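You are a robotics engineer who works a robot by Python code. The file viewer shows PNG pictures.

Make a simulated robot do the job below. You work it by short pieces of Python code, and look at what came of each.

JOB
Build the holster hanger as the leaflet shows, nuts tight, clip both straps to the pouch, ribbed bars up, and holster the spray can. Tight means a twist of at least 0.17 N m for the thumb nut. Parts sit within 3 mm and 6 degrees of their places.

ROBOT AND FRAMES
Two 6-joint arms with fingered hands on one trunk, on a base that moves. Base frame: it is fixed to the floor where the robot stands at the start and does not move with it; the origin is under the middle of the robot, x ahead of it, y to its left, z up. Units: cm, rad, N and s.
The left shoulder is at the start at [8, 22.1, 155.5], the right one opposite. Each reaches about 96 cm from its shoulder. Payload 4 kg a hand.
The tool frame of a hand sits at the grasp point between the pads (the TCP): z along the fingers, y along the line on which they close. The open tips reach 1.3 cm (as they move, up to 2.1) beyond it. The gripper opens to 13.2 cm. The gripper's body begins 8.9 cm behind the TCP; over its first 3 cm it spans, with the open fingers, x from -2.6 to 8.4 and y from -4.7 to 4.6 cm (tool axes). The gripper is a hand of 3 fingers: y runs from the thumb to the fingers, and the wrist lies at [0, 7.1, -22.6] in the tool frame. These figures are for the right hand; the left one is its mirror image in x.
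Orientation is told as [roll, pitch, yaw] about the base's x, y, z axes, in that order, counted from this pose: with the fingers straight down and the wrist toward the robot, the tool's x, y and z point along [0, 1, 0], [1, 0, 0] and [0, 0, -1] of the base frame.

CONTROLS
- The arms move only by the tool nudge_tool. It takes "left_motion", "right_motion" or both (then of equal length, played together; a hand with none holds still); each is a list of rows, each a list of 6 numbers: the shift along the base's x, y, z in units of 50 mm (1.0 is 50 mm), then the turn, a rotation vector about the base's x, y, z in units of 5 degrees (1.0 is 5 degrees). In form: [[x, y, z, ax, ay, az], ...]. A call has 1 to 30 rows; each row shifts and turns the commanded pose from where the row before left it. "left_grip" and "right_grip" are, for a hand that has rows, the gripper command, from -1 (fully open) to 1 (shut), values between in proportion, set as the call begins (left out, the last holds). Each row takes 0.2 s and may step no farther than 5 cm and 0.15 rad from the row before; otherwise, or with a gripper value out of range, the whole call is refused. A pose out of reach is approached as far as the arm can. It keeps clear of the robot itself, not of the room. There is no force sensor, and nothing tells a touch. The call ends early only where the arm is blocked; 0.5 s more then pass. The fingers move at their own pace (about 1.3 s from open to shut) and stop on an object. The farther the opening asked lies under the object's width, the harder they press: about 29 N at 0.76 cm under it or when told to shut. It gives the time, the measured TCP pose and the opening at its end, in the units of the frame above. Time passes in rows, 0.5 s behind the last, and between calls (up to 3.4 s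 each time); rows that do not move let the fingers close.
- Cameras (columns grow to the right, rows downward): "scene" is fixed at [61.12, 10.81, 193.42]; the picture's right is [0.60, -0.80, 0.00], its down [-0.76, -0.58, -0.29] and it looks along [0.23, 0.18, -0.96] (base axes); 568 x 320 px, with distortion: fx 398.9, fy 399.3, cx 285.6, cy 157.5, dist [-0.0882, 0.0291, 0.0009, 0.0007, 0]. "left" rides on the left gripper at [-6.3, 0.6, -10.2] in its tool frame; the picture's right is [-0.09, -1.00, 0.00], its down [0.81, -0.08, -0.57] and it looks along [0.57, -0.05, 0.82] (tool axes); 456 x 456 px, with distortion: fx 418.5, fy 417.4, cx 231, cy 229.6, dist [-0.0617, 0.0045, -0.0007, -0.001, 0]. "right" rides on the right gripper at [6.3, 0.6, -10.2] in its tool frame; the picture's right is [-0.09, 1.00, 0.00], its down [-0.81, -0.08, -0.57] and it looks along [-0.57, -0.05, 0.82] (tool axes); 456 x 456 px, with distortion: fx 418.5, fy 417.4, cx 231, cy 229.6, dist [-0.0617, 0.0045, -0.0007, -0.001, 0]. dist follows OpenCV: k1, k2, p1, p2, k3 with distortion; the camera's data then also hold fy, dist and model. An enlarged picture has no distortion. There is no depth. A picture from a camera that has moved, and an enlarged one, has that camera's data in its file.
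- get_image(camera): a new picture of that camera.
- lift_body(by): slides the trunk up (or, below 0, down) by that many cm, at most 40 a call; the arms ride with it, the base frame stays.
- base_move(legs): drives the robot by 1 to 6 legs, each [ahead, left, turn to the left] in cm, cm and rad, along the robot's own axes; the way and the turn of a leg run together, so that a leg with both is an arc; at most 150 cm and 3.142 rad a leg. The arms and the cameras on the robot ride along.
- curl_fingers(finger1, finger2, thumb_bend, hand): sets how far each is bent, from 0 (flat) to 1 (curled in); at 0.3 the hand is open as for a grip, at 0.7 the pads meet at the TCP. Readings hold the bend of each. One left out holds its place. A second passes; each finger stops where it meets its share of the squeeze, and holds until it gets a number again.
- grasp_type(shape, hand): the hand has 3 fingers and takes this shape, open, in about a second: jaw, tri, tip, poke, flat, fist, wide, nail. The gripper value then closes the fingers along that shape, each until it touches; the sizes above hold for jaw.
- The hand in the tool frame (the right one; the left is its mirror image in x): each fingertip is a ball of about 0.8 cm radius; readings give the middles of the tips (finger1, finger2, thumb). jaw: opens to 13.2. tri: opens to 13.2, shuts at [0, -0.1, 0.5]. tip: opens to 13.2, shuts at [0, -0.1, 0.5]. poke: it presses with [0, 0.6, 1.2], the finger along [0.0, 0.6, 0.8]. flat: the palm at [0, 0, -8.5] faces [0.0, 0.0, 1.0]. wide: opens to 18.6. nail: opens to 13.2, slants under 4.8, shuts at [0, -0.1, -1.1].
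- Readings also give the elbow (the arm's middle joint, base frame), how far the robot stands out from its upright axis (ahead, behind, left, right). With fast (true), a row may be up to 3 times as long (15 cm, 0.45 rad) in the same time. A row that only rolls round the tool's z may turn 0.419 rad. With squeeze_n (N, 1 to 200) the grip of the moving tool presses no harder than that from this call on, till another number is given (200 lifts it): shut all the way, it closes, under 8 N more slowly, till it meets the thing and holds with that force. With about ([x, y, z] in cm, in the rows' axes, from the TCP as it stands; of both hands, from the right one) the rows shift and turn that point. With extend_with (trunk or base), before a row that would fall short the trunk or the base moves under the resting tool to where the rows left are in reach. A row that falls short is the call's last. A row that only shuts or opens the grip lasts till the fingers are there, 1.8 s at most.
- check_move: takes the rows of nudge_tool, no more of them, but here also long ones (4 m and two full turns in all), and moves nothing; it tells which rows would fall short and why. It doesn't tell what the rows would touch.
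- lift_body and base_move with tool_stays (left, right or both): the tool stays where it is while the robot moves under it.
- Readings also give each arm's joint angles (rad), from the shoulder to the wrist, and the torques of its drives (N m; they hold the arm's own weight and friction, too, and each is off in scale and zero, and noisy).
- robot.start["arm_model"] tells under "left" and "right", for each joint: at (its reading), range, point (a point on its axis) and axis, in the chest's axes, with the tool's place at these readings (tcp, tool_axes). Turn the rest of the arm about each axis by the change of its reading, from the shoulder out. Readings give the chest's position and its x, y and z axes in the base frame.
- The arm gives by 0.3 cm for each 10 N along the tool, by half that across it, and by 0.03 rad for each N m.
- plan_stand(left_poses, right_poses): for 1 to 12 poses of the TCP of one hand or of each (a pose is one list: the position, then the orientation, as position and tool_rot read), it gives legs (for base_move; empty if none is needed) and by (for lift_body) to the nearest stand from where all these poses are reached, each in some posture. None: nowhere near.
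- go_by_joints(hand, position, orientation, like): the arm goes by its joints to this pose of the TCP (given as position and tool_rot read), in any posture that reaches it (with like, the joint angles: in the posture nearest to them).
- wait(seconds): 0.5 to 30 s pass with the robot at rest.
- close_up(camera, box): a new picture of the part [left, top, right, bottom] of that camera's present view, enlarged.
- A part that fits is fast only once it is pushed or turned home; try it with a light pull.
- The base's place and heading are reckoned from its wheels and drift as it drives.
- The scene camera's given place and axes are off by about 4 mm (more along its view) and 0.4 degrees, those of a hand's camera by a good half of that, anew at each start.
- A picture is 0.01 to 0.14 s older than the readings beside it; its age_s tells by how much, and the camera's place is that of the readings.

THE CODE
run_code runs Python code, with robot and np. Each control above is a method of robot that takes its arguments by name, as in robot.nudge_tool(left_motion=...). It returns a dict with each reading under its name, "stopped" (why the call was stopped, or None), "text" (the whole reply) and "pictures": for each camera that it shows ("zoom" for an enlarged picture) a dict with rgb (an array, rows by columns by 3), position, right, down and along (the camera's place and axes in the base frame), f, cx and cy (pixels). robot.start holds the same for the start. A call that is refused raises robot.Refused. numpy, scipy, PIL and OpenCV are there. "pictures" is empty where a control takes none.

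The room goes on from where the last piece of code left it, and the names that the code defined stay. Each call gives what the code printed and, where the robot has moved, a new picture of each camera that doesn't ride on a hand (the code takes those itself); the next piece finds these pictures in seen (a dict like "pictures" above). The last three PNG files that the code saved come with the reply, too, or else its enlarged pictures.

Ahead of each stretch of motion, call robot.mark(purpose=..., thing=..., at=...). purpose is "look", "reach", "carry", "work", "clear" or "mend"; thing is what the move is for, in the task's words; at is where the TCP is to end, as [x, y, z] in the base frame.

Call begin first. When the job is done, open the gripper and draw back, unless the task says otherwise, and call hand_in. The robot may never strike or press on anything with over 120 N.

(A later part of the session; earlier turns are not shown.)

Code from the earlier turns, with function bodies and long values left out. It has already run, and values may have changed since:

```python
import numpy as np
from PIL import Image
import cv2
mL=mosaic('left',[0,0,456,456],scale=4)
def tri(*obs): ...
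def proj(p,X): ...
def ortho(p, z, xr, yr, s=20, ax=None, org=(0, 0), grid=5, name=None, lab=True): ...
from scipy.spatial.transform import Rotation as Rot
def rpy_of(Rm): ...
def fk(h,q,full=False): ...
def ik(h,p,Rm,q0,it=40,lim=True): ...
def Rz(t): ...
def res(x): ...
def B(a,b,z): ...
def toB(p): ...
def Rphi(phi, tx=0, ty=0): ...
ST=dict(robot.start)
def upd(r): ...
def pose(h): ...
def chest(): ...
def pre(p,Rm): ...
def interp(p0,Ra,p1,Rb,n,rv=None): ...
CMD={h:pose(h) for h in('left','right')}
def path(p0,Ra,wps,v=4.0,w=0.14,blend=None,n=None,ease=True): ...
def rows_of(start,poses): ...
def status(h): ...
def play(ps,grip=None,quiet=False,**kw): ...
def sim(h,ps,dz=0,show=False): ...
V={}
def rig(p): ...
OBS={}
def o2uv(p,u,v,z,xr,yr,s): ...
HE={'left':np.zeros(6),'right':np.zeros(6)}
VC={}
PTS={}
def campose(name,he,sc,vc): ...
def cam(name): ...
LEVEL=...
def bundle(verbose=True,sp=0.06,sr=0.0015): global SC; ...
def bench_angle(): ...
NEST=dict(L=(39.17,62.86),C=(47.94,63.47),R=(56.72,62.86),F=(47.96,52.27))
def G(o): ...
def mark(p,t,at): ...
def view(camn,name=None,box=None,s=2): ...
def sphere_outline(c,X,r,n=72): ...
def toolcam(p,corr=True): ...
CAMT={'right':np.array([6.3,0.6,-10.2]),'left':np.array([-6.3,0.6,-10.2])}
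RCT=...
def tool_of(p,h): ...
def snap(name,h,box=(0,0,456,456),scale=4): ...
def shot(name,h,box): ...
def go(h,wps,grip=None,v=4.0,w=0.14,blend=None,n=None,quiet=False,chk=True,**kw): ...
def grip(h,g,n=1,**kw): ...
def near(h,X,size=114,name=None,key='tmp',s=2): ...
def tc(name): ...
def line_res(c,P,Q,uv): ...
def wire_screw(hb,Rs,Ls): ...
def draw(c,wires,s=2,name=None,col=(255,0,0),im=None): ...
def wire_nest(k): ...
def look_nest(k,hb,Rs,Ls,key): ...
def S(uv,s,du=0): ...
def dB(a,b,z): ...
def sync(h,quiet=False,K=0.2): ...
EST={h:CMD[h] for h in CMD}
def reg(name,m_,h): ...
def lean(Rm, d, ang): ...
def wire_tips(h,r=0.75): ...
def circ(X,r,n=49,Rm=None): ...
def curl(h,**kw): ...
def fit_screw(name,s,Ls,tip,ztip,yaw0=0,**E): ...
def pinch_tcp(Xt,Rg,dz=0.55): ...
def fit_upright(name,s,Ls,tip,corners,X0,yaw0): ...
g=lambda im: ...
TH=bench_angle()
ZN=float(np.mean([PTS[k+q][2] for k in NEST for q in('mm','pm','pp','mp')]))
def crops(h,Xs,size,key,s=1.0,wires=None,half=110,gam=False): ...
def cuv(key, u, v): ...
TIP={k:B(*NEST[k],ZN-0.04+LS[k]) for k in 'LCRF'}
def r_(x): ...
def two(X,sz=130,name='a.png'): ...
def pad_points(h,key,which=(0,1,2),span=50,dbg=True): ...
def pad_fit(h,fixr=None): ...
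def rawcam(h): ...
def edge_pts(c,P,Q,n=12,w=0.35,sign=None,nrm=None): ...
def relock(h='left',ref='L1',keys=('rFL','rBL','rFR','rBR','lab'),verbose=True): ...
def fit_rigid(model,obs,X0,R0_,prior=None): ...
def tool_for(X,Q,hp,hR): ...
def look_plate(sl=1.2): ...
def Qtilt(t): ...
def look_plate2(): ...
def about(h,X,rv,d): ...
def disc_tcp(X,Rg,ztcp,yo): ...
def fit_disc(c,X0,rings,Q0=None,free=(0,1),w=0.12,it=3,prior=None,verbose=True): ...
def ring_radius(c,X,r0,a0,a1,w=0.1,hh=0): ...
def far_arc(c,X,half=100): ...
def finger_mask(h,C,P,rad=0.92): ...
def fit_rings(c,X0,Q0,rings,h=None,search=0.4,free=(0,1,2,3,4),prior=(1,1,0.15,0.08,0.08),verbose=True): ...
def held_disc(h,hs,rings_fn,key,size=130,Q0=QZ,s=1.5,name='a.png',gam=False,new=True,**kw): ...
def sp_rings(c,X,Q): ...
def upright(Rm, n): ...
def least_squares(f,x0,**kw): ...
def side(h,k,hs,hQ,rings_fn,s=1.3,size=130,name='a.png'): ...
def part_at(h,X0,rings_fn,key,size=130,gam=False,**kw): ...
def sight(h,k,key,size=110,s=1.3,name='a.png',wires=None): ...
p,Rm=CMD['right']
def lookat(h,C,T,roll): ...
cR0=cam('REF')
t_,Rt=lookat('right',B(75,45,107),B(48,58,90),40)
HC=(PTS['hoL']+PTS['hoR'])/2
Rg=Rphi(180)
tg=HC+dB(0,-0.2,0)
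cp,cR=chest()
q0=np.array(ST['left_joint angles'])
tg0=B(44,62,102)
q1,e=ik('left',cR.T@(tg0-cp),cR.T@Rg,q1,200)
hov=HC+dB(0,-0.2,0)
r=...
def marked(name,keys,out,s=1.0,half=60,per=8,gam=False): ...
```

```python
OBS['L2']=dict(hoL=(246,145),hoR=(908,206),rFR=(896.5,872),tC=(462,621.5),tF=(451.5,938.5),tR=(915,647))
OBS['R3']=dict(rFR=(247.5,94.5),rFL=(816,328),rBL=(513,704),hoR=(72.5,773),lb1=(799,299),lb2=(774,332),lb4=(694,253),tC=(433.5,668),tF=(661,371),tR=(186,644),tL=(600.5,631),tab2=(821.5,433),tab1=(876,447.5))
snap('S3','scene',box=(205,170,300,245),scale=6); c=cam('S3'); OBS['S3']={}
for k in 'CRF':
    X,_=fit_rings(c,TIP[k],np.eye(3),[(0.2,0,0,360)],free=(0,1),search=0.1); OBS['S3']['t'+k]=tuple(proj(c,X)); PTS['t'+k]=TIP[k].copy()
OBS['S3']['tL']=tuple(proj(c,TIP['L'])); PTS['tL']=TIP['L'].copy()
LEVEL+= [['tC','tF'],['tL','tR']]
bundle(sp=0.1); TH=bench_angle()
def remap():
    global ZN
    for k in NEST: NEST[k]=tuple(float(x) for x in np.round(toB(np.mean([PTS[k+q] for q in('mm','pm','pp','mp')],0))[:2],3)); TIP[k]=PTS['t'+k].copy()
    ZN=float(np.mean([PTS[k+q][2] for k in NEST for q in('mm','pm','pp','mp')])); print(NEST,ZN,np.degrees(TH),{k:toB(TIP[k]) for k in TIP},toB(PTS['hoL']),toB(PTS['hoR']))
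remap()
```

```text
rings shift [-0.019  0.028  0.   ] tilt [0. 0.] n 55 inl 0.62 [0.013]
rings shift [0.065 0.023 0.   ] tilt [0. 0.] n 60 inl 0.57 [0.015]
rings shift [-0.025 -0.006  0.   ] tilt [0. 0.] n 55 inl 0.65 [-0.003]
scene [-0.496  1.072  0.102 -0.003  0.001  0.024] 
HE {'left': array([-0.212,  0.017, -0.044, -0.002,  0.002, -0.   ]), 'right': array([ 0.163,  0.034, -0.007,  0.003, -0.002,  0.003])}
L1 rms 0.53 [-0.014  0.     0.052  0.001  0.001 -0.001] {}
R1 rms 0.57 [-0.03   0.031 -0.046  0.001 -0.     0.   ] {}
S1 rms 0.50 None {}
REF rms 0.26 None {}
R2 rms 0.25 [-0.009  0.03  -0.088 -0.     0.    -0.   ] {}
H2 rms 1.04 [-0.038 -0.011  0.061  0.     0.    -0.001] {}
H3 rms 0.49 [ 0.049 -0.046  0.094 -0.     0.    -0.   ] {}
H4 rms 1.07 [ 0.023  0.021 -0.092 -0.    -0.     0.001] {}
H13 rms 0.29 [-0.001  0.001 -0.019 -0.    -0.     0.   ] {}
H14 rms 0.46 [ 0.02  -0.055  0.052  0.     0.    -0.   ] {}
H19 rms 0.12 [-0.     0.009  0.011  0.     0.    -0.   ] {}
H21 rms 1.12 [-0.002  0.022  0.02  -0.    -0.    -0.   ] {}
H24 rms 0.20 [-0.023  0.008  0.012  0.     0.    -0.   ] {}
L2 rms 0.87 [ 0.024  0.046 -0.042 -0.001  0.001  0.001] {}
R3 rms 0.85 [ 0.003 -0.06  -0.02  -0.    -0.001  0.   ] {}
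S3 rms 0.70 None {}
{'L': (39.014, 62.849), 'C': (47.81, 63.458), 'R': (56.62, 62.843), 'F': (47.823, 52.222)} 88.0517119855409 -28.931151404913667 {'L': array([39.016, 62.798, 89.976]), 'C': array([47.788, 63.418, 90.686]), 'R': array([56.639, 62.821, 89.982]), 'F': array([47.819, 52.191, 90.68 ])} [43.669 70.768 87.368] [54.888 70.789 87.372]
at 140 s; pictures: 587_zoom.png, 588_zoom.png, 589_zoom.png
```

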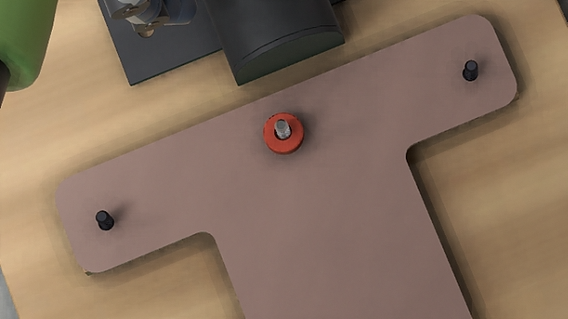

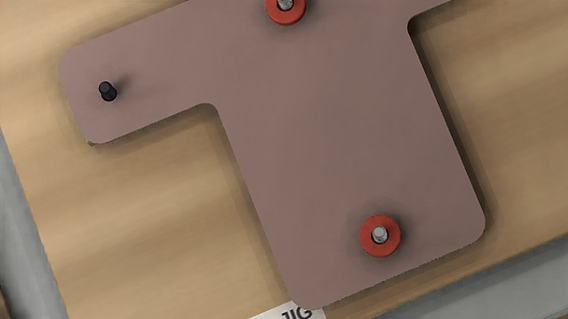

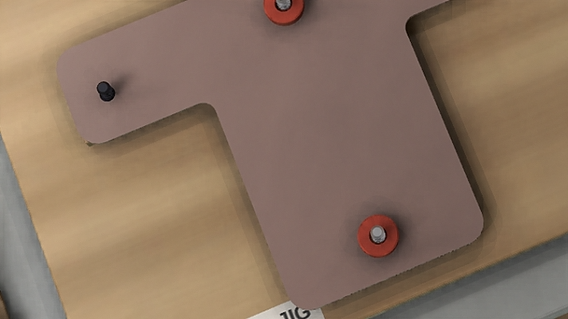

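```python
def adopt(name):
    h=V[name]['cam']; vc=VC[name]; EST[h]=(V[name]['tcp']+vc[:3],Rot.from_rotvec(vc[3:]).as_matrix()@V[name]['R']); CMD[h]=(EST[h][0],CMD[h][1])
adopt('L2'); adopt('R3')
pad_points('left','pB',dbg=False); pad_fit('left',0.83); print(HE['left'])
HC=(PTS['hoL']+PTS['hoR'])/2; tg=HC+dB(0,-0.35,0); tg[2]=HC[2]+1.66
go('left',[(tg,Rphi(180))],v=1.5)
grip('left',G(4.6),n=2,squeeze_n=10)
view('left','a.png',s=1.5);
```

```text
left cam shift, radius [-0.408  0.071 -0.466  0.8  ] rms 0.023595095980243817
[-0.212  0.017 -0.044 -0.002  0.002 -0.   ]
sim left rows 5 worst 0.01 margin 0.47 jump 0.07 q [-0.436  0.558  0.     0.702  0.707 -0.942  1.854]
left at [49.303 70.446 89.04 ] phi -180.0 miss [0.123 0.088 0.048] (cam-tcp [ 0.155 -0.08  -0.063] ) rot [0.002 0.    0.001] open 6.35 chest 155.43
open 4.98 bend [0.55, 0.55, 0.55] tips [[-1.19, 3.31, 0.52], [1.24, 3.19, 0.49], [-0.04, -3.39, 0.39]]
at 142 s; pictures: scene, a.png
```

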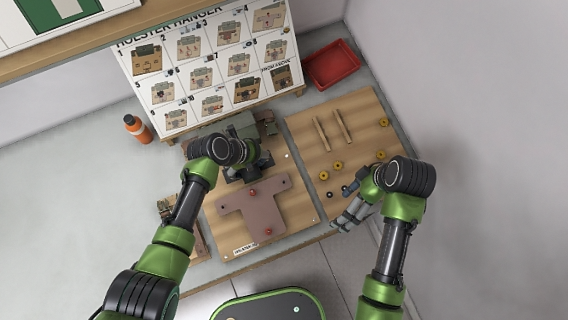

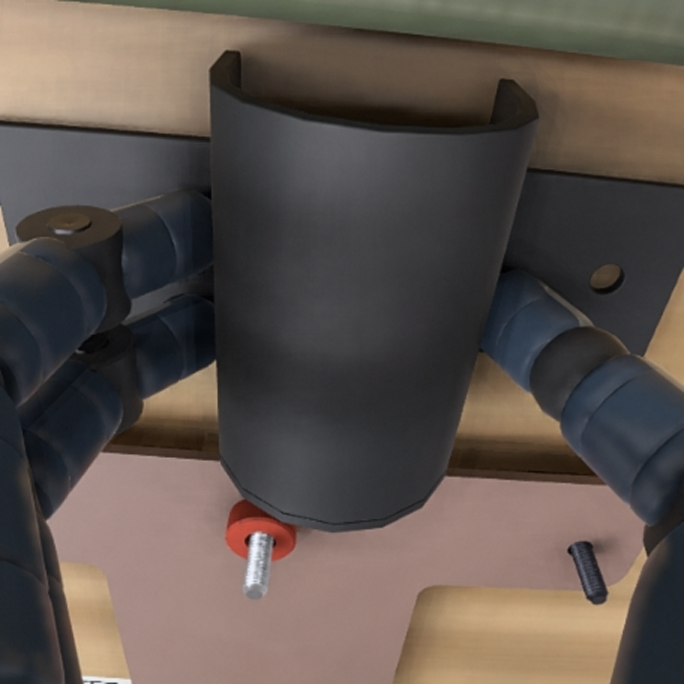

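```python
p,Rm=EST['left']; hp=Rm.T@(HC-p); hR=Rm.T@Rz(TH)
HM=dict(A=np.array([-5.61,0,0]),Bh=np.array([5.61,0,0]))
MID=(TIP['C']+TIP['F'])/2; Qh=Rz(TH-np.pi/2)
tg,Rp=tool_for(MID+[0,0,0.25+0.8],Qh,hp,hR)
mark('carry','holster',tg-[0,0,2.2])
go('left',[(p+[0,0,4.8],None,1.6),(B(49,66,94),Rphi(172),3),(tg+[0,0,0.5],Rp),(tg,Rp,1)])
def look_hol():
    sync('right',True,K=0); adopt('R3'); relock('right','R3',keys=('rFR','rFL','rBL'))
    p,Rm=EST['left']; Xs=[p+Rm@(hp+hR@HM[k]) for k in HM]; print([toB(X) for X in Xs],ST['left_opening'])
    W=[[circ(X,0.36),circ(TIP[k],0.2)] for X,k in zip(Xs,'CF')]
    i1=crops('left',Xs,76,'hL',s=0.9,wires=W,gam=True); i2=crops('scene',Xs,60,'hS',s=3,wires=W,gam=True); i3=crops('right',Xs,60,'hR',s=1.0,wires=W,gam=True)
    Image.fromarray(np.vstack([i1,i2,i3])).save('a.png')
look_hol(); view('right','b.png',s=1.3);
```

```text
sim left rows 17 worst 0.01 margin 0.05 jump 0.11 q [-0.574  0.459  0.     1.     0.5   -1.959  0.827]
left at [47.482 57.764 93.428] phi 90.0 miss [ 0.056 -0.081  0.126] (cam-tcp [0.085 0.087 0.016] ) rot [ 0.     0.005 -0.   ] open 4.88 chest 155.43
relock ['rFR', 'rFL'] [ 0.01   0.016 -0.005] [ 0. -0. -0.] res [-0.  0. -0. -0.]
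[array([47.809, 63.399, 91.759]), array([47.808, 52.179, 91.755])] 4.88
at 146 s; pictures: scene, a.png, b.png
```

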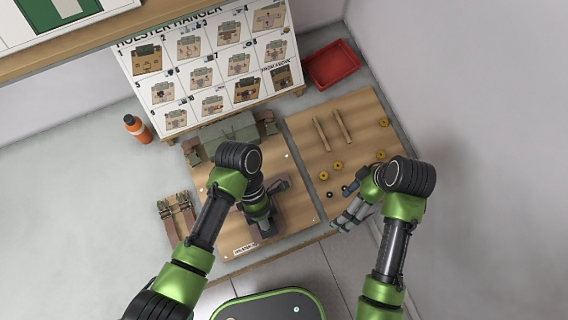

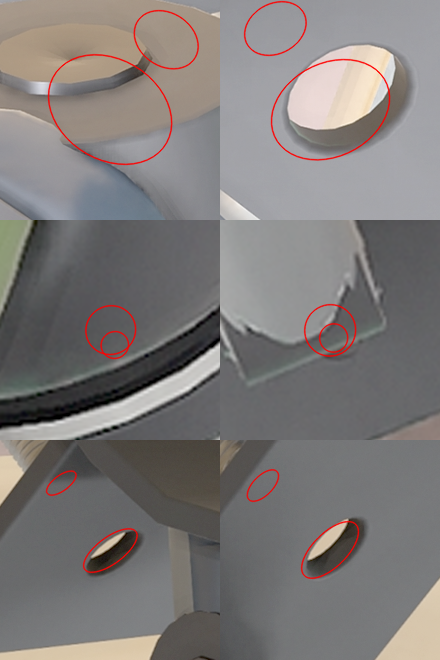

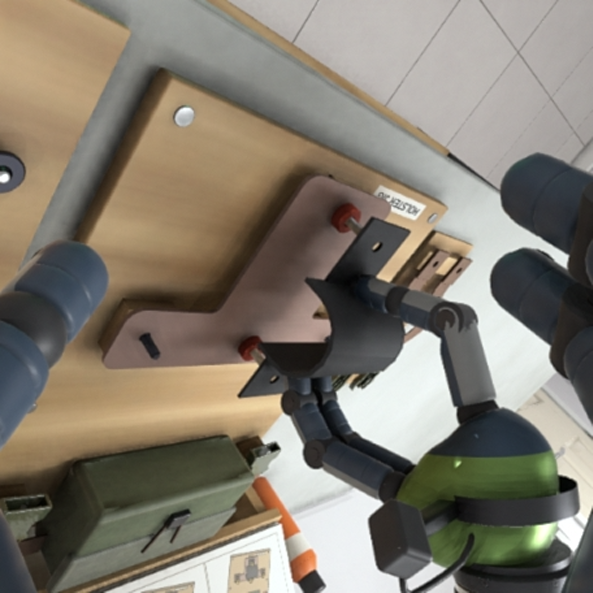

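```python
p,Rm=EST['left']; X0=p+Rm@hp; Q0=Rm@hR
obs=[(cam('hR0'),'A',cuv('hR0',114,552-440)),(cam('hR1'),'Bh',cuv('hR1',334,548-440)),(cam('hL1'),'Bh',cuv('hL1',349,98))]
Xh,Qf=fit_rigid(HM,obs,X0,Q0,prior=[.15,.15,.15,.01,.01,.006]); print([toB(Xh+Qf@HM[k]) for k in HM])
hp=Rm.T@(Xh-p); hR=Rm.T@Qf
d=TIP['F']-TIP['C']; Qh=Rz(np.arctan2(d[1],d[0]))
tg,Rp=tool_for(MID+[0,0,0.25],Qh,hp,hR); print(toB(tg-p))
go('left',[(tg+[0,0,0.25],Rp,0.5)],blend=0)
look_hol()
```

```text
pos [47.895 57.73  91.835] rot deg [ -0.124   0.22  -89.614] res [-0.2  0.1 -2.6 -0.1  0.8  1.3]
[array([47.858, 63.34 , 91.841]), array([47.933, 52.12 , 91.829])]
[-0.098  0.078 -0.904]
left at [47.402 57.808 92.771] phi 90.0 miss [ 0.087 -0.169 -0.015] (cam-tcp [ 0.167 -0.066  0.238] ) rot [-0.001  0.005  0.004] open 4.88 chest 155.43
relock ['rFR', 'rFL'] [ 0.01   0.016 -0.005] [ 0. -0. -0.] res [-0.  0. -0. -0.]
[array([47.781, 63.381, 91.173]), array([47.848, 52.161, 91.184])] 4.88
at 147 s; pictures: scene, a.png
```

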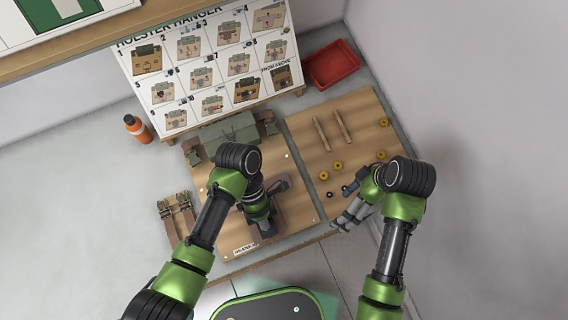

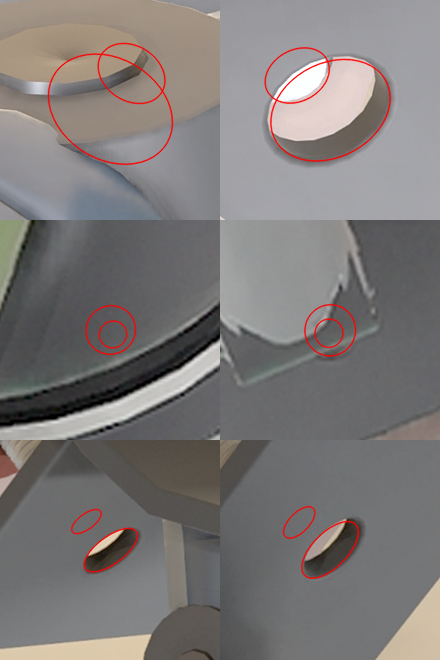

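```python
p,Rm=CMD['left']
go('left',[(p+dB(-0.01,0.03,-0.5),None,0.25),(p+dB(-0.01,0.03,-1.55),None,0.5)],blend=0)
sync('right',True,K=0); adopt('R3'); near('right',MID,200,key='tmp'); c=cam('tmp'); c['rgb']=g(c['rgb']); draw(c,[circ(TIP[k],0.2) for k in TIP]+[circ(TIP[k]-[0,0,1.16],0.36) for k in 'CF'],s=1.6,name='a.png');
```

```text
sim left rows 5 worst 0.00 margin 0.07 jump 0.05 q [-0.572  0.483  0.     0.894  0.483 -1.891  0.782]
left at [47.39  57.844 91.228] phi 90.0 miss [-0.01   0.026  0.038] (cam-tcp [ 0.187  0.038 -0.122] ) rot [0.001 0.003 0.003] open 4.88 chest 155.43
at 149 s; pictures: scene, a.png
```

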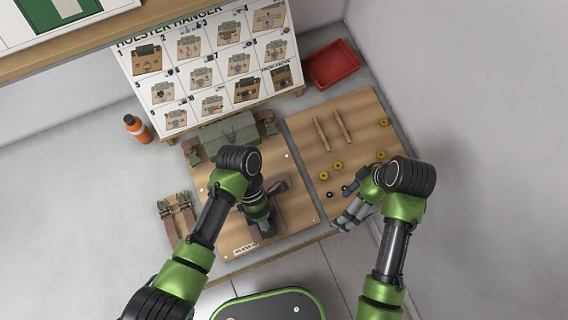

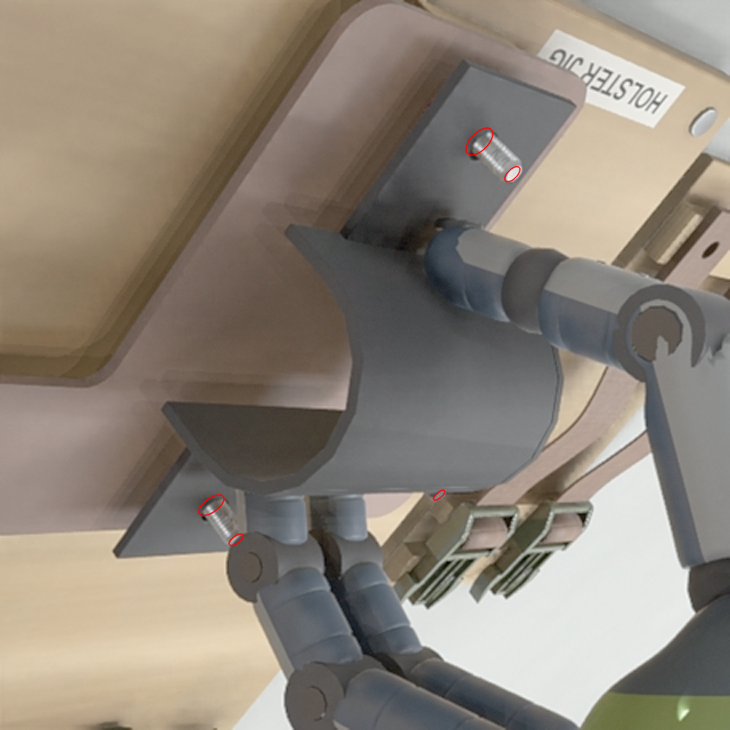

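```python
p,Rm=CMD['left']
mark('clear','holster',p+[0,0,6]); grip('left',G(6.0))
tgL=B(29.7,54.4,95.0)
mark('reach','strap end',tgL-[0,0,7])
go('left',[(p+[0,0,5.2],None,2.5),(B(40,56.5,97),Rphi(125)),(tgL,Rphi(180))])
sync('right',True,K=0); adopt('R3')
snap('S4','scene',box=(175,105,300,175),scale=6)
snap('R4','right',box=(0,250,260,456),scale=4)
Image.fromarray(g(V['R4']['rgb'])).save('a.png')
c=cam('S4'); c['rgb']=g(c['rgb']); ortho(c,89.8,(32,64),(72,86),s=40,ax=TH,grid=1,name='b.png');
```

```text
open 5.91 bend [0.52, 0.52, 0.52] tips [[-1.23, 3.74, 0.48], [1.22, 3.8, 0.48], [-0.02, -3.78, 0.47]]
sim left rows 15 worst 0.78 margin 0.00 jump 0.12 q [-0.214 -0.192  0.     1.861  0.648 -1.4    1.941]
Traceback (most recent call last):
  File "code98", line 6, in <module>
    go('left',[(p+[0,0,5.2],None,2.5),(B(40,56.5,97),Rphi(125)),(tgL,Rphi(180))])
    ~~^^^^^^^^^^^^^^^^^^^^^^^^^^^^^^^^^^^^^^^^^^^^^^^^^^^^^^^^^^^^^^^^^^^^^^^^^^^
  File "code28", line 22, in go
    if chk and len(ps)>3 and not sim(h,ps): raise RuntimeError('model says out of reach')
                                            ^^^^^^^^^^^^^^^^^^^^^^^^^^^^^^^^^^^^^^^^^^^^^
RuntimeError: model says out of reach
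at 150 s; pictures: scene
```

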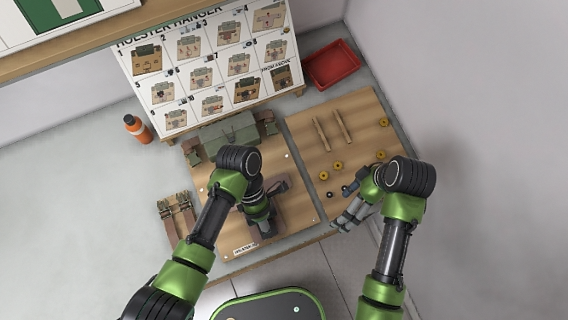

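```python
reg('L0',mL,'left'); Lraw=dict(robot.start); t0_,R0__=V['L0']['raw']
V['L0'].update(tcp=t0_,R=R0__,position=t0_+R0__@CAMT['left'],right=(R0__@RCT['left'])[:,0],down=(R0__@RCT['left'])[:,1],along=(R0__@RCT['left'])[:,2])
ob0={'rBR':(796,545),'rBL':(1545,1294),'hoR':(935,735),'hoL':(1264,1063),'TL':(499,579),'TC':(257,360),'TR':(27,107)}
def pnp(c,ob):
    C0=np.array(c['position']);Rc0=rig(c)
    def mk(x):
        Rc=Rot.from_rotvec(x[3:]).as_matrix()@Rc0; q=dict(c); q.update(position=C0+x[:3],right=Rc[:,0],down=Rc[:,1],along=Rc[:,2]); return q
    so=least_squares(lambda x:np.concatenate([proj(mk(x),PTS[k])-np.array(uv) for k,uv in ob.items()]),np.zeros(6)); print('pnp',so.x,so.fun.round(1)); return mk(so.x)
cL0=pnp(cam('L0'),ob0); cREF=cam('REF'); cL1=cam('L1'); cR1=cam('R1')
rows=[]
for a0 in (33.0,56.0):
    rows.append(np.hstack([ortho(dict(c,rgb=g(c['rgb'])),90.1,(a0-0.5,a0+7),(74,82.5),s=60,ax=TH,grid=1) for c in (cREF,cL0,cL1 if a0<40 else cR1)]))
Image.fromarray(np.vstack(rows)).save('a.png')
```

```text
pnp [-0.447  0.957  0.055 -0.001  0.002  0.024] [ 0.1 -0.   0.3 -0.5 -0.5  0.4 -0.   0.4 -0.2  0.1  0.  -0.   0.2 -0.2]
at 150 s; pictures: a.png
```

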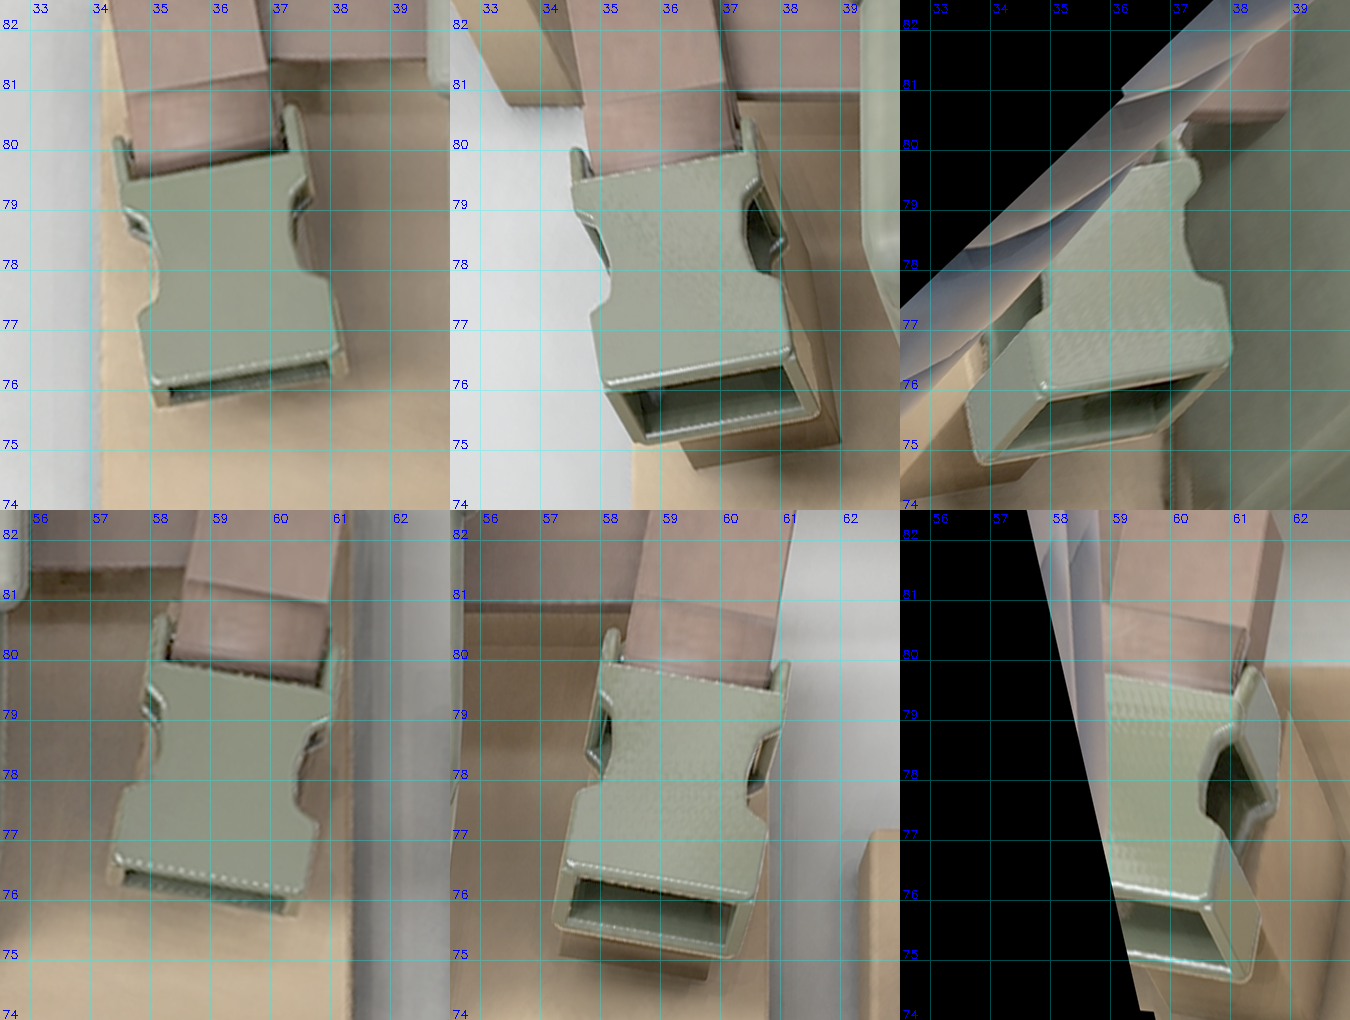

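```python
def T3(z,*items):
    X,e=tri(*[(c,*proj(c,B(a,b,z))) for c,a,b in items]); return toB(X).round(2),e
print('L top',T3(90.1,(cREF,35.02,76.05),(cL0,35.05,76.02),(cL1,34.85,75.93)),T3(90.1,(cREF,38.17,76.63),(cL0,38.2,76.6),(cL1,38.05,76.55)))
print('L bot',T3(90.1,(cREF,35.13,75.72),(cL0,35.63,75.08),(cL1,33.87,74.73)),T3(90.1,(cREF,38.3,76.25),(cL0,38.68,75.58),(cL1,36.82,75.25)))
print('R top',T3(90.1,(cREF,57.37,76.62),(cL0,57.36,76.58)),T3(90.1,(cREF,60.55,76.07),(cL0,60.55,76.02),(cR1,60.7,75.93)))
print('R bot',T3(90.1,(cREF,60.4,75.72),(cL0,60.25,75.03),(cR1,61.27,74.63)))
i1=np.hstack([ortho(dict(c,rgb=g(c['rgb'])),88.0,(26.5,33),(64.5,73),s=70,ax=TH,grid=1) for c in (cREF,cL1,cam('R3'))])
i2=np.hstack([ortho(dict(c,rgb=g(c['rgb'])),93.5,(37,43.5),(73,81.5),s=70,ax=TH,grid=1) for c in (cREF,cL1,cL0)])
Image.fromarray(np.vstack([i1,i2])).save('a.png')
```

```text
L top (array([35.  , 76.1 , 89.99]), [0.011, 0.026, 0.019]) (array([38.16, 76.67, 90.02]), [0.006, 0.013, 0.008])
L bot (array([35.03, 76.08, 89.02]), [0.031, 0.041, 0.062]) (array([38.19, 76.64, 88.98]), [0.011, 0.038, 0.038])
R top (array([57.37, 76.64, 90.04]), [0.002, 0.002]) (array([60.59, 76.14, 89.96]), [0.022, 0.02, 0.014])
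R bot (array([60.55, 76.09, 89.  ]), [0.019, 0.025, 0.018])
at 150 s; pictures: a.png
```

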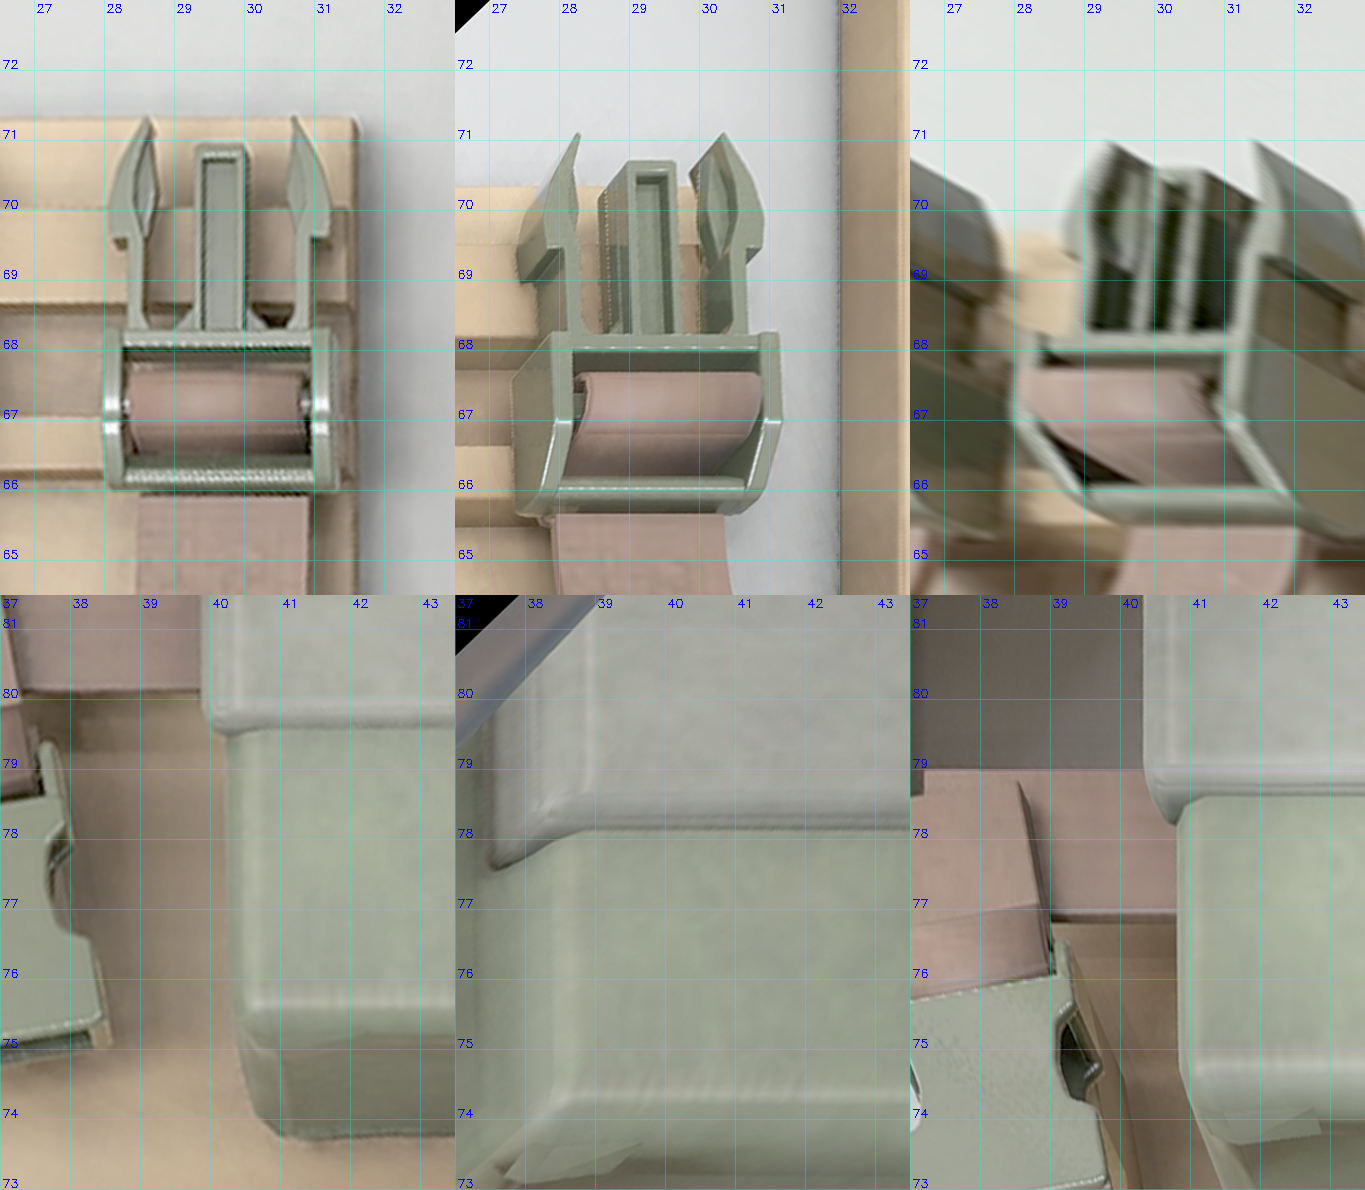

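```python
SOCK={'L':(B(36.595,76.375,89.5),100.1),'R':(B(58.97,76.375,89.5),80.0)}
def uB(d): return B(np.cos(np.radians(d)),np.sin(np.radians(d)),0)
def buckle_R(h,axis,ln):   # pinch line thumb -> rear finger is square to the buckle's axis; lean ln forward
    return lean(Rphi(axis+90-15 if h=='left' else axis-90+15),axis,ln)
PIN={'left':np.array([0.61,0,0.45]),'right':np.array([-0.61,0,0.45])}
def tryik(h,p,Rm,dz,q0):
    cp,cR=chest(); q,e=ik(h,cR.T@(p-cp-[0,0,dz]),cR.T@Rm,q0,200); return q.round(2),round(e,2)
qL=[-0.3,.4,0,1.2,.6,-1.3,1.8]; qR=[0,.4,0,1.2,.6,-1.3,1.8]
for dz in(-6,-10):
  print(dz)
  for nm,h,X,Rm in [('b1','left',B(24.2,67.5,87.5),buckle_R('left',90,10)),('bL','left',SOCK['L'][0]-1.2*uB(100),buckle_R('left',100,10)),('bL hi','left',SOCK['L'][0]-1.2*uB(100)+[0,0,3],buckle_R('left',100,10)),('t1','right',B(24.2,54.4,87),Rphi(0)),('tL','right',B(39,62.8,91),Rphi(10)),
     ('b2','right',B(29.65,67.5,87.5),buckle_R('right',90,10)),('b2 hi','right',B(48,72,96),buckle_R('right',85,10)),('bR','right',SOCK['R'][0]-1.2*uB(80),buckle_R('right',80,10)),('bR hi','right',SOCK['R'][0]-1.5*uB(80)+[0,0,6],buckle_R('right',80,10)),('bR back','right',SOCK['R'][0]-4.5*uB(80),buckle_R('right',80,10)),('t2','left',B(29.65,54.4,87),Rphi(180)),('tR','left',B(56.6,62.8,88.5),Rphi(170))]:
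    print(' ',nm,h,tryik(h,X-(Rm@PIN[h] if nm[0]=='b' else 0),Rm,dz,qL if h=='left' else qR))
Rm=buckle_R('left',90,0); print(toB(Rm@(np.array([1.22,2.3,0])-[0,-2.3,0])))
Rm=buckle_R('right',90,0); print(toB(Rm@(np.array([-1.22,2.3,0])-[0,-2.3,0])))
```

```text
-6
  b1 left (array([ 0.04,  0.29,  0.  ,  1.24,  0.73, -1.75,  1.57]), np.float64(0.0))
  bL left (array([-0.14,  0.6 ,  0.  ,  0.81,  0.77, -1.42,  1.75]), np.float64(0.0))
  bL hi left (array([-0.14,  0.57,  0.  ,  0.95,  0.76, -1.5 ,  1.82]), np.float64(0.0))
  t1 right (array([-0.74,  0.14,  0.  ,  1.45,  0.61, -1.24,  2.03]), np.float64(0.01))
  tL right (array([-0.36,  0.24,  0.  ,  1.43,  0.7 , -1.65,  1.64]), np.float64(0.01))
  b2 right (array([-0.49,  0.71,  0.  ,  0.56,  0.76, -1.45,  1.51]), np.float64(0.0))
  b2 hi right (array([-0.16,  0.65,  0.  ,  0.92,  0.72, -1.83,  1.54]), np.float64(0.0))
  bR right (array([ 0.01,  0.83,  0.  ,  0.43,  0.65, -1.65,  1.27]), np.float64(2.22))
  bR hi right (array([ 0.01,  0.83,  0.  ,  0.58,  0.68, -1.76,  1.36]), np.float64(0.0))
  bR back right (array([ 0.01,  0.76,  0.  ,  0.53,  0.66, -1.67,  1.29]), np.float64(0.0))
  t2 left (array([-0.21, -0.19,  0.  ,  1.8 ,  0.66, -1.35,  1.9 ]), np.float64(0.0))
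  tR left (array([-0.61,  0.49,  0.  ,  0.99,  0.63, -1.11,  2.01]), np.float64(0.0))
-10
  b1 left (array([ 0.04,  0.28,  0.  ,  1.37,  0.75, -1.84,  1.65]), np.float64(0.01))
  bL left (array([-0.14,  0.57,  0.  ,  0.99,  0.76, -1.52,  1.85]), np.float64(0.0))
  bL hi left (array([-0.14,  0.56,  0.  ,  1.09,  0.76, -1.59,  1.91]), np.float64(0.0))
  t1 right (array([-0.74,  0.13,  0.  ,  1.57,  0.6 , -1.33,  2.1 ]), np.float64(0.0))
  tL right (array([-0.36,  0.24,  0.  ,  1.54,  0.71, -1.73,  1.71]), np.float64(0.01))
  b2 right (array([-0.49,  0.63,  0.  ,  0.82,  0.75, -1.58,  1.64]), np.float64(0.0))
  b2 hi right (array([-0.16,  0.64,  0.  ,  1.05,  0.75, -1.92,  1.63]), np.float64(0.0))
  bR right (array([ 0.01,  0.95,  0.  ,  0.28,  0.66, -1.62,  1.25]), np.float64(0.0))
  bR hi right (array([ 0.01,  0.78,  0.  ,  0.78,  0.7 , -1.88,  1.47]), np.float64(0.0))
  bR back right (array([ 0.01,  0.69,  0.  ,  0.78,  0.68, -1.81,  1.4 ]), np.float64(0.0))
  t2 left (array([-0.21, -0.19,  0.  ,  1.92,  0.64, -1.45,  1.98]), np.float64(0.0))
  tR left (array([-0.61,  0.47,  0.  ,  1.14,  0.59, -1.22,  2.09]), np.float64(0.0))
[-4.759  0.012  0.   ]
[4.759 0.012 0.   ]
at 150 s; pictures: none, as the robot has not moved
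```

```python
p,Rm=CMD['left']
BK1=B(24.17,67.5,87.55); RgL=buckle_R('left',90,10); hovL=BK1-RgL@PIN['left']+[0,0,14.5]
mark('reach','strap buckle',hovL-[0,0,14.5])
go('left',[(p+[0,0,5.0],lean(Rphi(95),230,7),2.5),(B(38,61,100),Rphi(135)),(hovL,RgL)])
RgR=Rphi(0); hovR=B(24.17,54.35,102)
cp,cR=chest(); mid=B(50,50,104); q1,e=ik('right',cR.T@(mid-cp),cR.T@RgR,qR,200); q0=np.array(ST['right_joint angles']); print(q0,q1)
for t in np.linspace(0,1,9):
    x,Rx=fk('right',q0+(q1-q0)*t); x=cp+cR@x; Rx=cR@Rx
    print(toB(x).round(1),'lowest',min((x+Rx@np.array(q))[2] for q in([0,6.2,1.3],[0,-6.4,1.3],[8.4,0,-9])).round(1))
```

```text
sim left rows 13 worst 0.00 margin 0.06 jump 0.17 q [ 0.041  0.289  0.     1.496  0.781 -1.937  1.747]
left at [ 24.308  68.159 102.38 ] phi 164.9 miss [-0.1    0.003 -0.052] (cam-tcp [0.146 0.182 0.057] ) rot [ 0.001 -0.004 -0.005] open 5.96 chest 155.36
[ 0.454 -0.054  0.     1.868  0.267 -1.609 -2.779] [-0.087 -0.126  0.     2.066  0.746 -1.912  1.748]
[ 65.7  48.5 100.8] lowest 96.4
[ 60.3  53.3 103.8] lowest 98.4
[ 57.   57.8 106.6] lowest 100.5
[ 55.6  61.5 108.3] lowest 101.9
[ 55.3  63.4 108.5] lowest 102.6
[ 55.2  63.2 107.3] lowest 102.6
[ 54.5  60.7 105.5] lowest 102.2
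[ 52.8  56.  104.1] lowest 102.1
[ 50.  50. 104.] lowest 102.7
at 153 s; pictures: scene
```

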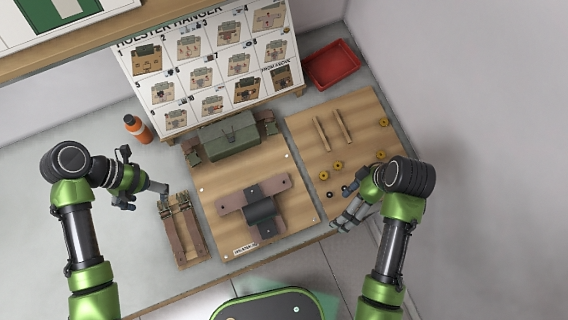

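```python
mid=B(42,52,104); q1,e=ik('right',cR.T@(mid-cp),cR.T@RgR,q1,200)
mark('reach','strap end',B(24.17,54.35,87))
r=upd(robot.go_by_joints(hand='right',position=[float(x) for x in mid],orientation=[float(x) for x in rpy_of(RgR)],like=[float(x) for x in q1])); print(r['stopped'])
CMD['right']=(mid,RgR); sync('right',K=0.3)
r=upd(robot.grasp_type(shape='nail',hand='right')); print(ST['right_opening'],ST['right_fingertips'])
ps=path(*CMD['right'],[(hovR,RgR)]); ck=robot.check_move(right_motion=rows_of(CMD['right'],ps)); print(ck['text'])
go('right',[(hovR,RgR)],grip=G(3.4))
print(ST['right_opening'],ST['right_fingertips'],ST['right_bend'])
def lift(by,**kw):
    z0=ST['chest position'][2]; r=upd(robot.lift_body(by=by,**kw)); dz=ST['chest position'][2]-z0; print('lift',dz,r['stopped'])
    stay=kw.get('tool_stays','')
    for h in CMD:
        if stay not in(h,'both'): CMD[h]=(CMD[h][0]+[0,0,by],CMD[h][1])
        sync(h,K=0.5)
lift(-10)
view('left','a.png',s=1.5); view('right','b.png',s=1.5);
```

```text
None
right at [ 41.974  52.019 103.986] phi 0.1 miss [-0.088  0.062 -0.048] (cam-tcp [ 0.033  0.177 -0.135] ) rot [-0.    -0.002  0.001] open 8.81 chest 155.47
13.09 [[1.2, 7.38, 0.46], [-1.2, 7.44, 0.49], [0.06, -7.47, 0.41]]
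every row is in reach
right fingertips at the last pose, as now bent (base frame): [[54.5, 33.3, 101.5], [53.3, 31.2, 101.5], [40.9, 39.5, 101.6]]
sim right rows 7 worst 0.00 margin 0.27 jump 0.09 q [-0.74   0.139  0.     1.706  0.582 -1.451  2.178]
right at [ 24.167  54.366 102.012] phi 0.1 miss [-0.013  0.079  0.062] (cam-tcp [0.146 0.079 0.204] ) rot [-0.001 -0.004  0.001] open 3.41 chest 155.38
3.41 [[1.23, 2.49, -1.14], [-1.14, 2.52, -0.94], [0.05, -2.6, -1.19]] [0.64, 0.64, 0.48]
lift -9.949999999999989 None
left at [24.175 68.154 92.458] phi 164.8 miss [-0.266 -0.009  0.154] (cam-tcp [-0.054  0.095 -0.07 ] ) rot [ 0.003 -0.003 -0.006] open 5.96 chest 145.43
right at [24.199 54.352 91.987] phi 0.0 miss [ 0.063 -0.028 -0.051] (cam-tcp [ 0.032  0.119 -0.076] ) rot [ 0.001 -0.001  0.001] open 3.41 chest 145.43
at 164 s; pictures: scene, a.png, b.png
```

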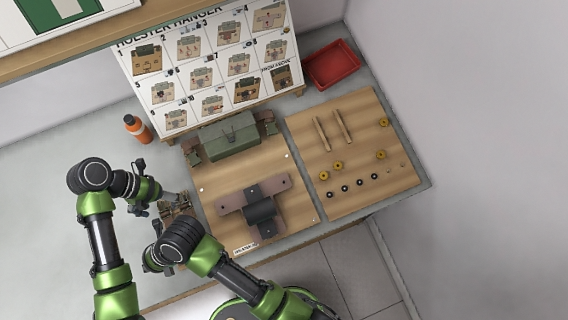

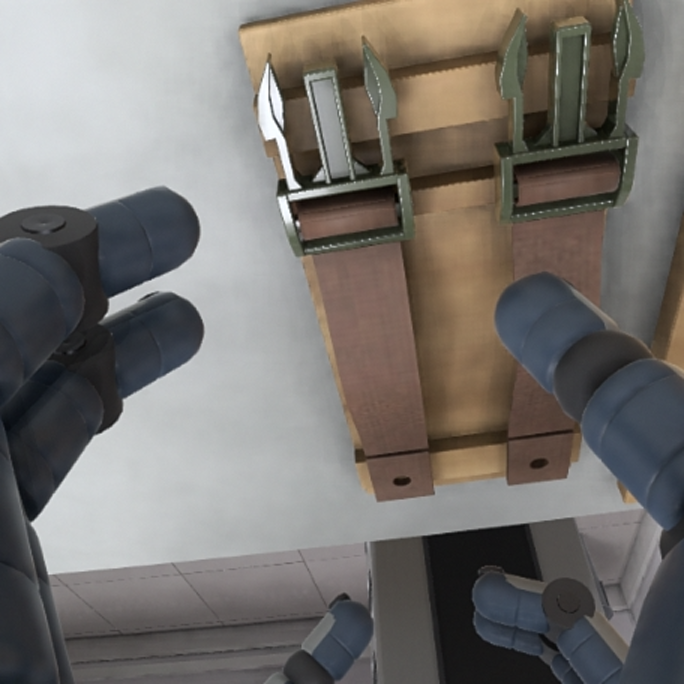

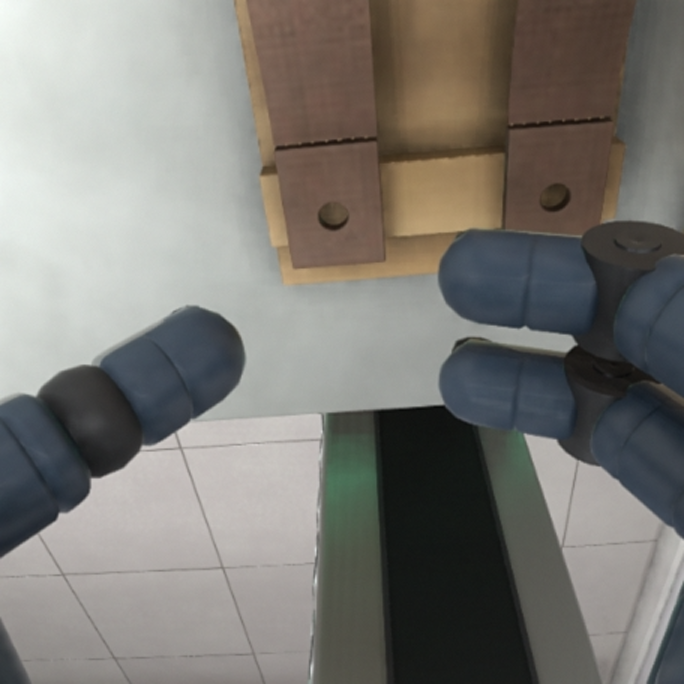

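```python
snap('N1','left',box=(190,340,400,456),scale=6)
def toolplane(c,h,x,yr,zr,s=120,grid=0.5):
    p,Rm=EST[h]; Y,Z=np.meshgrid(yr[0]+(np.arange(int((yr[1]-yr[0])*s))+.5)/s,zr[0]+(np.arange(int((zr[1]-zr[0])*s))+.5)/s)
    uv=proj(c,p+np.stack([np.full_like(Y,x),Y,Z],-1)@Rm.T).astype(np.float32); im=np.ascontiguousarray(cv2.remap(g(c['rgb']),uv[...,0],uv[...,1],cv2.INTER_CUBIC))
    for y in np.arange(np.ceil(yr[0]/grid)*grid,yr[1],grid): u=int((y-yr[0])*s); cv2.line(im,(u,0),(u,8),(255,0,0),1); cv2.putText(im,'%g'%y,(u,20),0,0.35,(255,0,0),1)
    for z in np.arange(np.ceil(zr[0]/grid)*grid,zr[1],grid):
        v=int((z-zr[0])*s); cv2.putText(im,'%g'%z,(2,v),0,0.35,(255,0,0),1); im[v,::6]=(255,0,0)
    return im
c=cam('N1'); p,Rm=EST['right']; print('view dir in right tool',Rm.T@(p-c['position'])/np.linalg.norm(p-c['position']))
im=c['rgb'].copy(); im=g(im)
for ft in ST['right_fingertips']:
    for u,v in sphere_outline(c,p+Rm@np.array(ft),0.82): cv2.circle(im,(int(round(u)),int(round(v))),1,(255,0,0),-1)
Image.fromarray(im[::-1].copy()).save('a.png')
```

```text
view dir in right tool [-0.917 -0.048  0.396]
at 164 s; pictures: a.png
```

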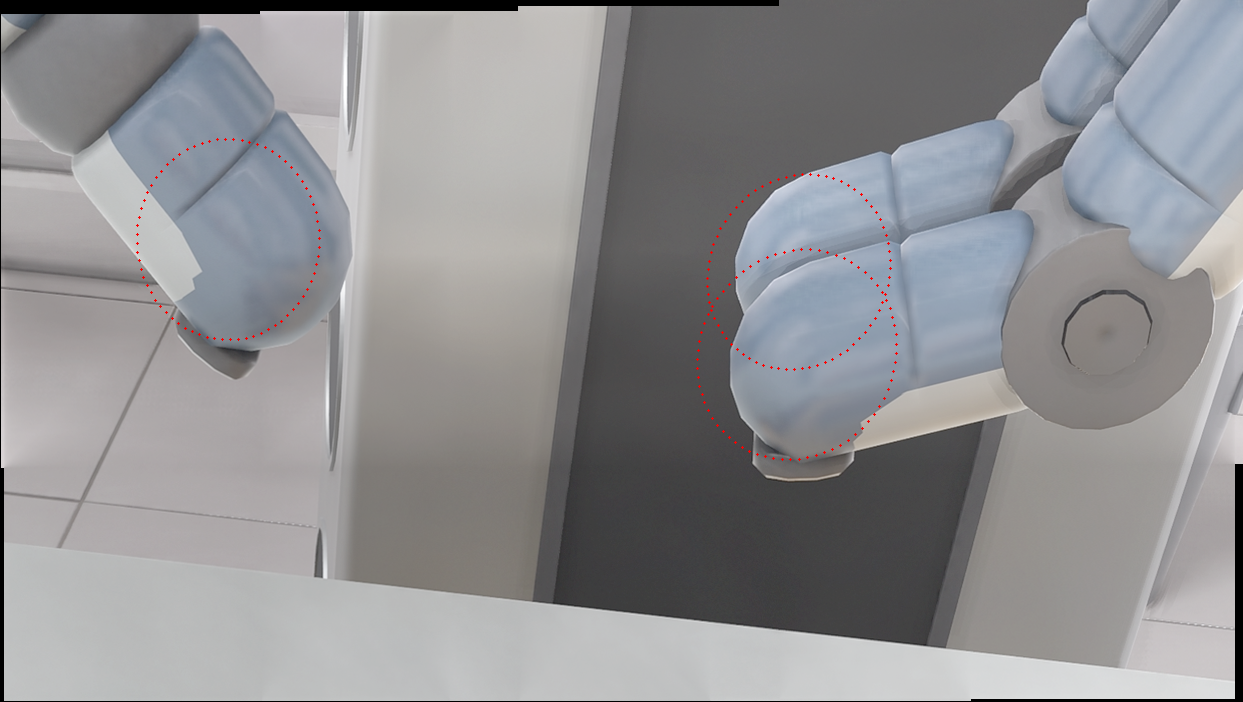

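```python
snap('R5','right',box=(140,60,440,210),scale=4); snap('L5','left',box=(140,10,450,350),scale=3)
print(toB(PTS['tab1']),toB(PTS['tab2']))
zt=PTS['tab1'][2]
i1=np.vstack([ortho(dict(c,rgb=g(c['rgb'])),zt,(22,32),(52,57),s=65,ax=TH,grid=1) for c in (cam('R5'),cam('L5'),cam('L1'))])
i2=np.vstack([ortho(dict(c,rgb=g(c['rgb'])),87.85,(22,32),(65,72.5),s=65,ax=TH,grid=1) for c in (cam('L5'),cam('REF'))])
n_=min(len(i1),len(i2)); Image.fromarray(np.hstack([i1[:n_],i2[:n_]])).save('a.png')
```

```text
[24.074 54.307 87.458] [29.572 54.308 87.459]
at 164 s; pictures: a.png
```

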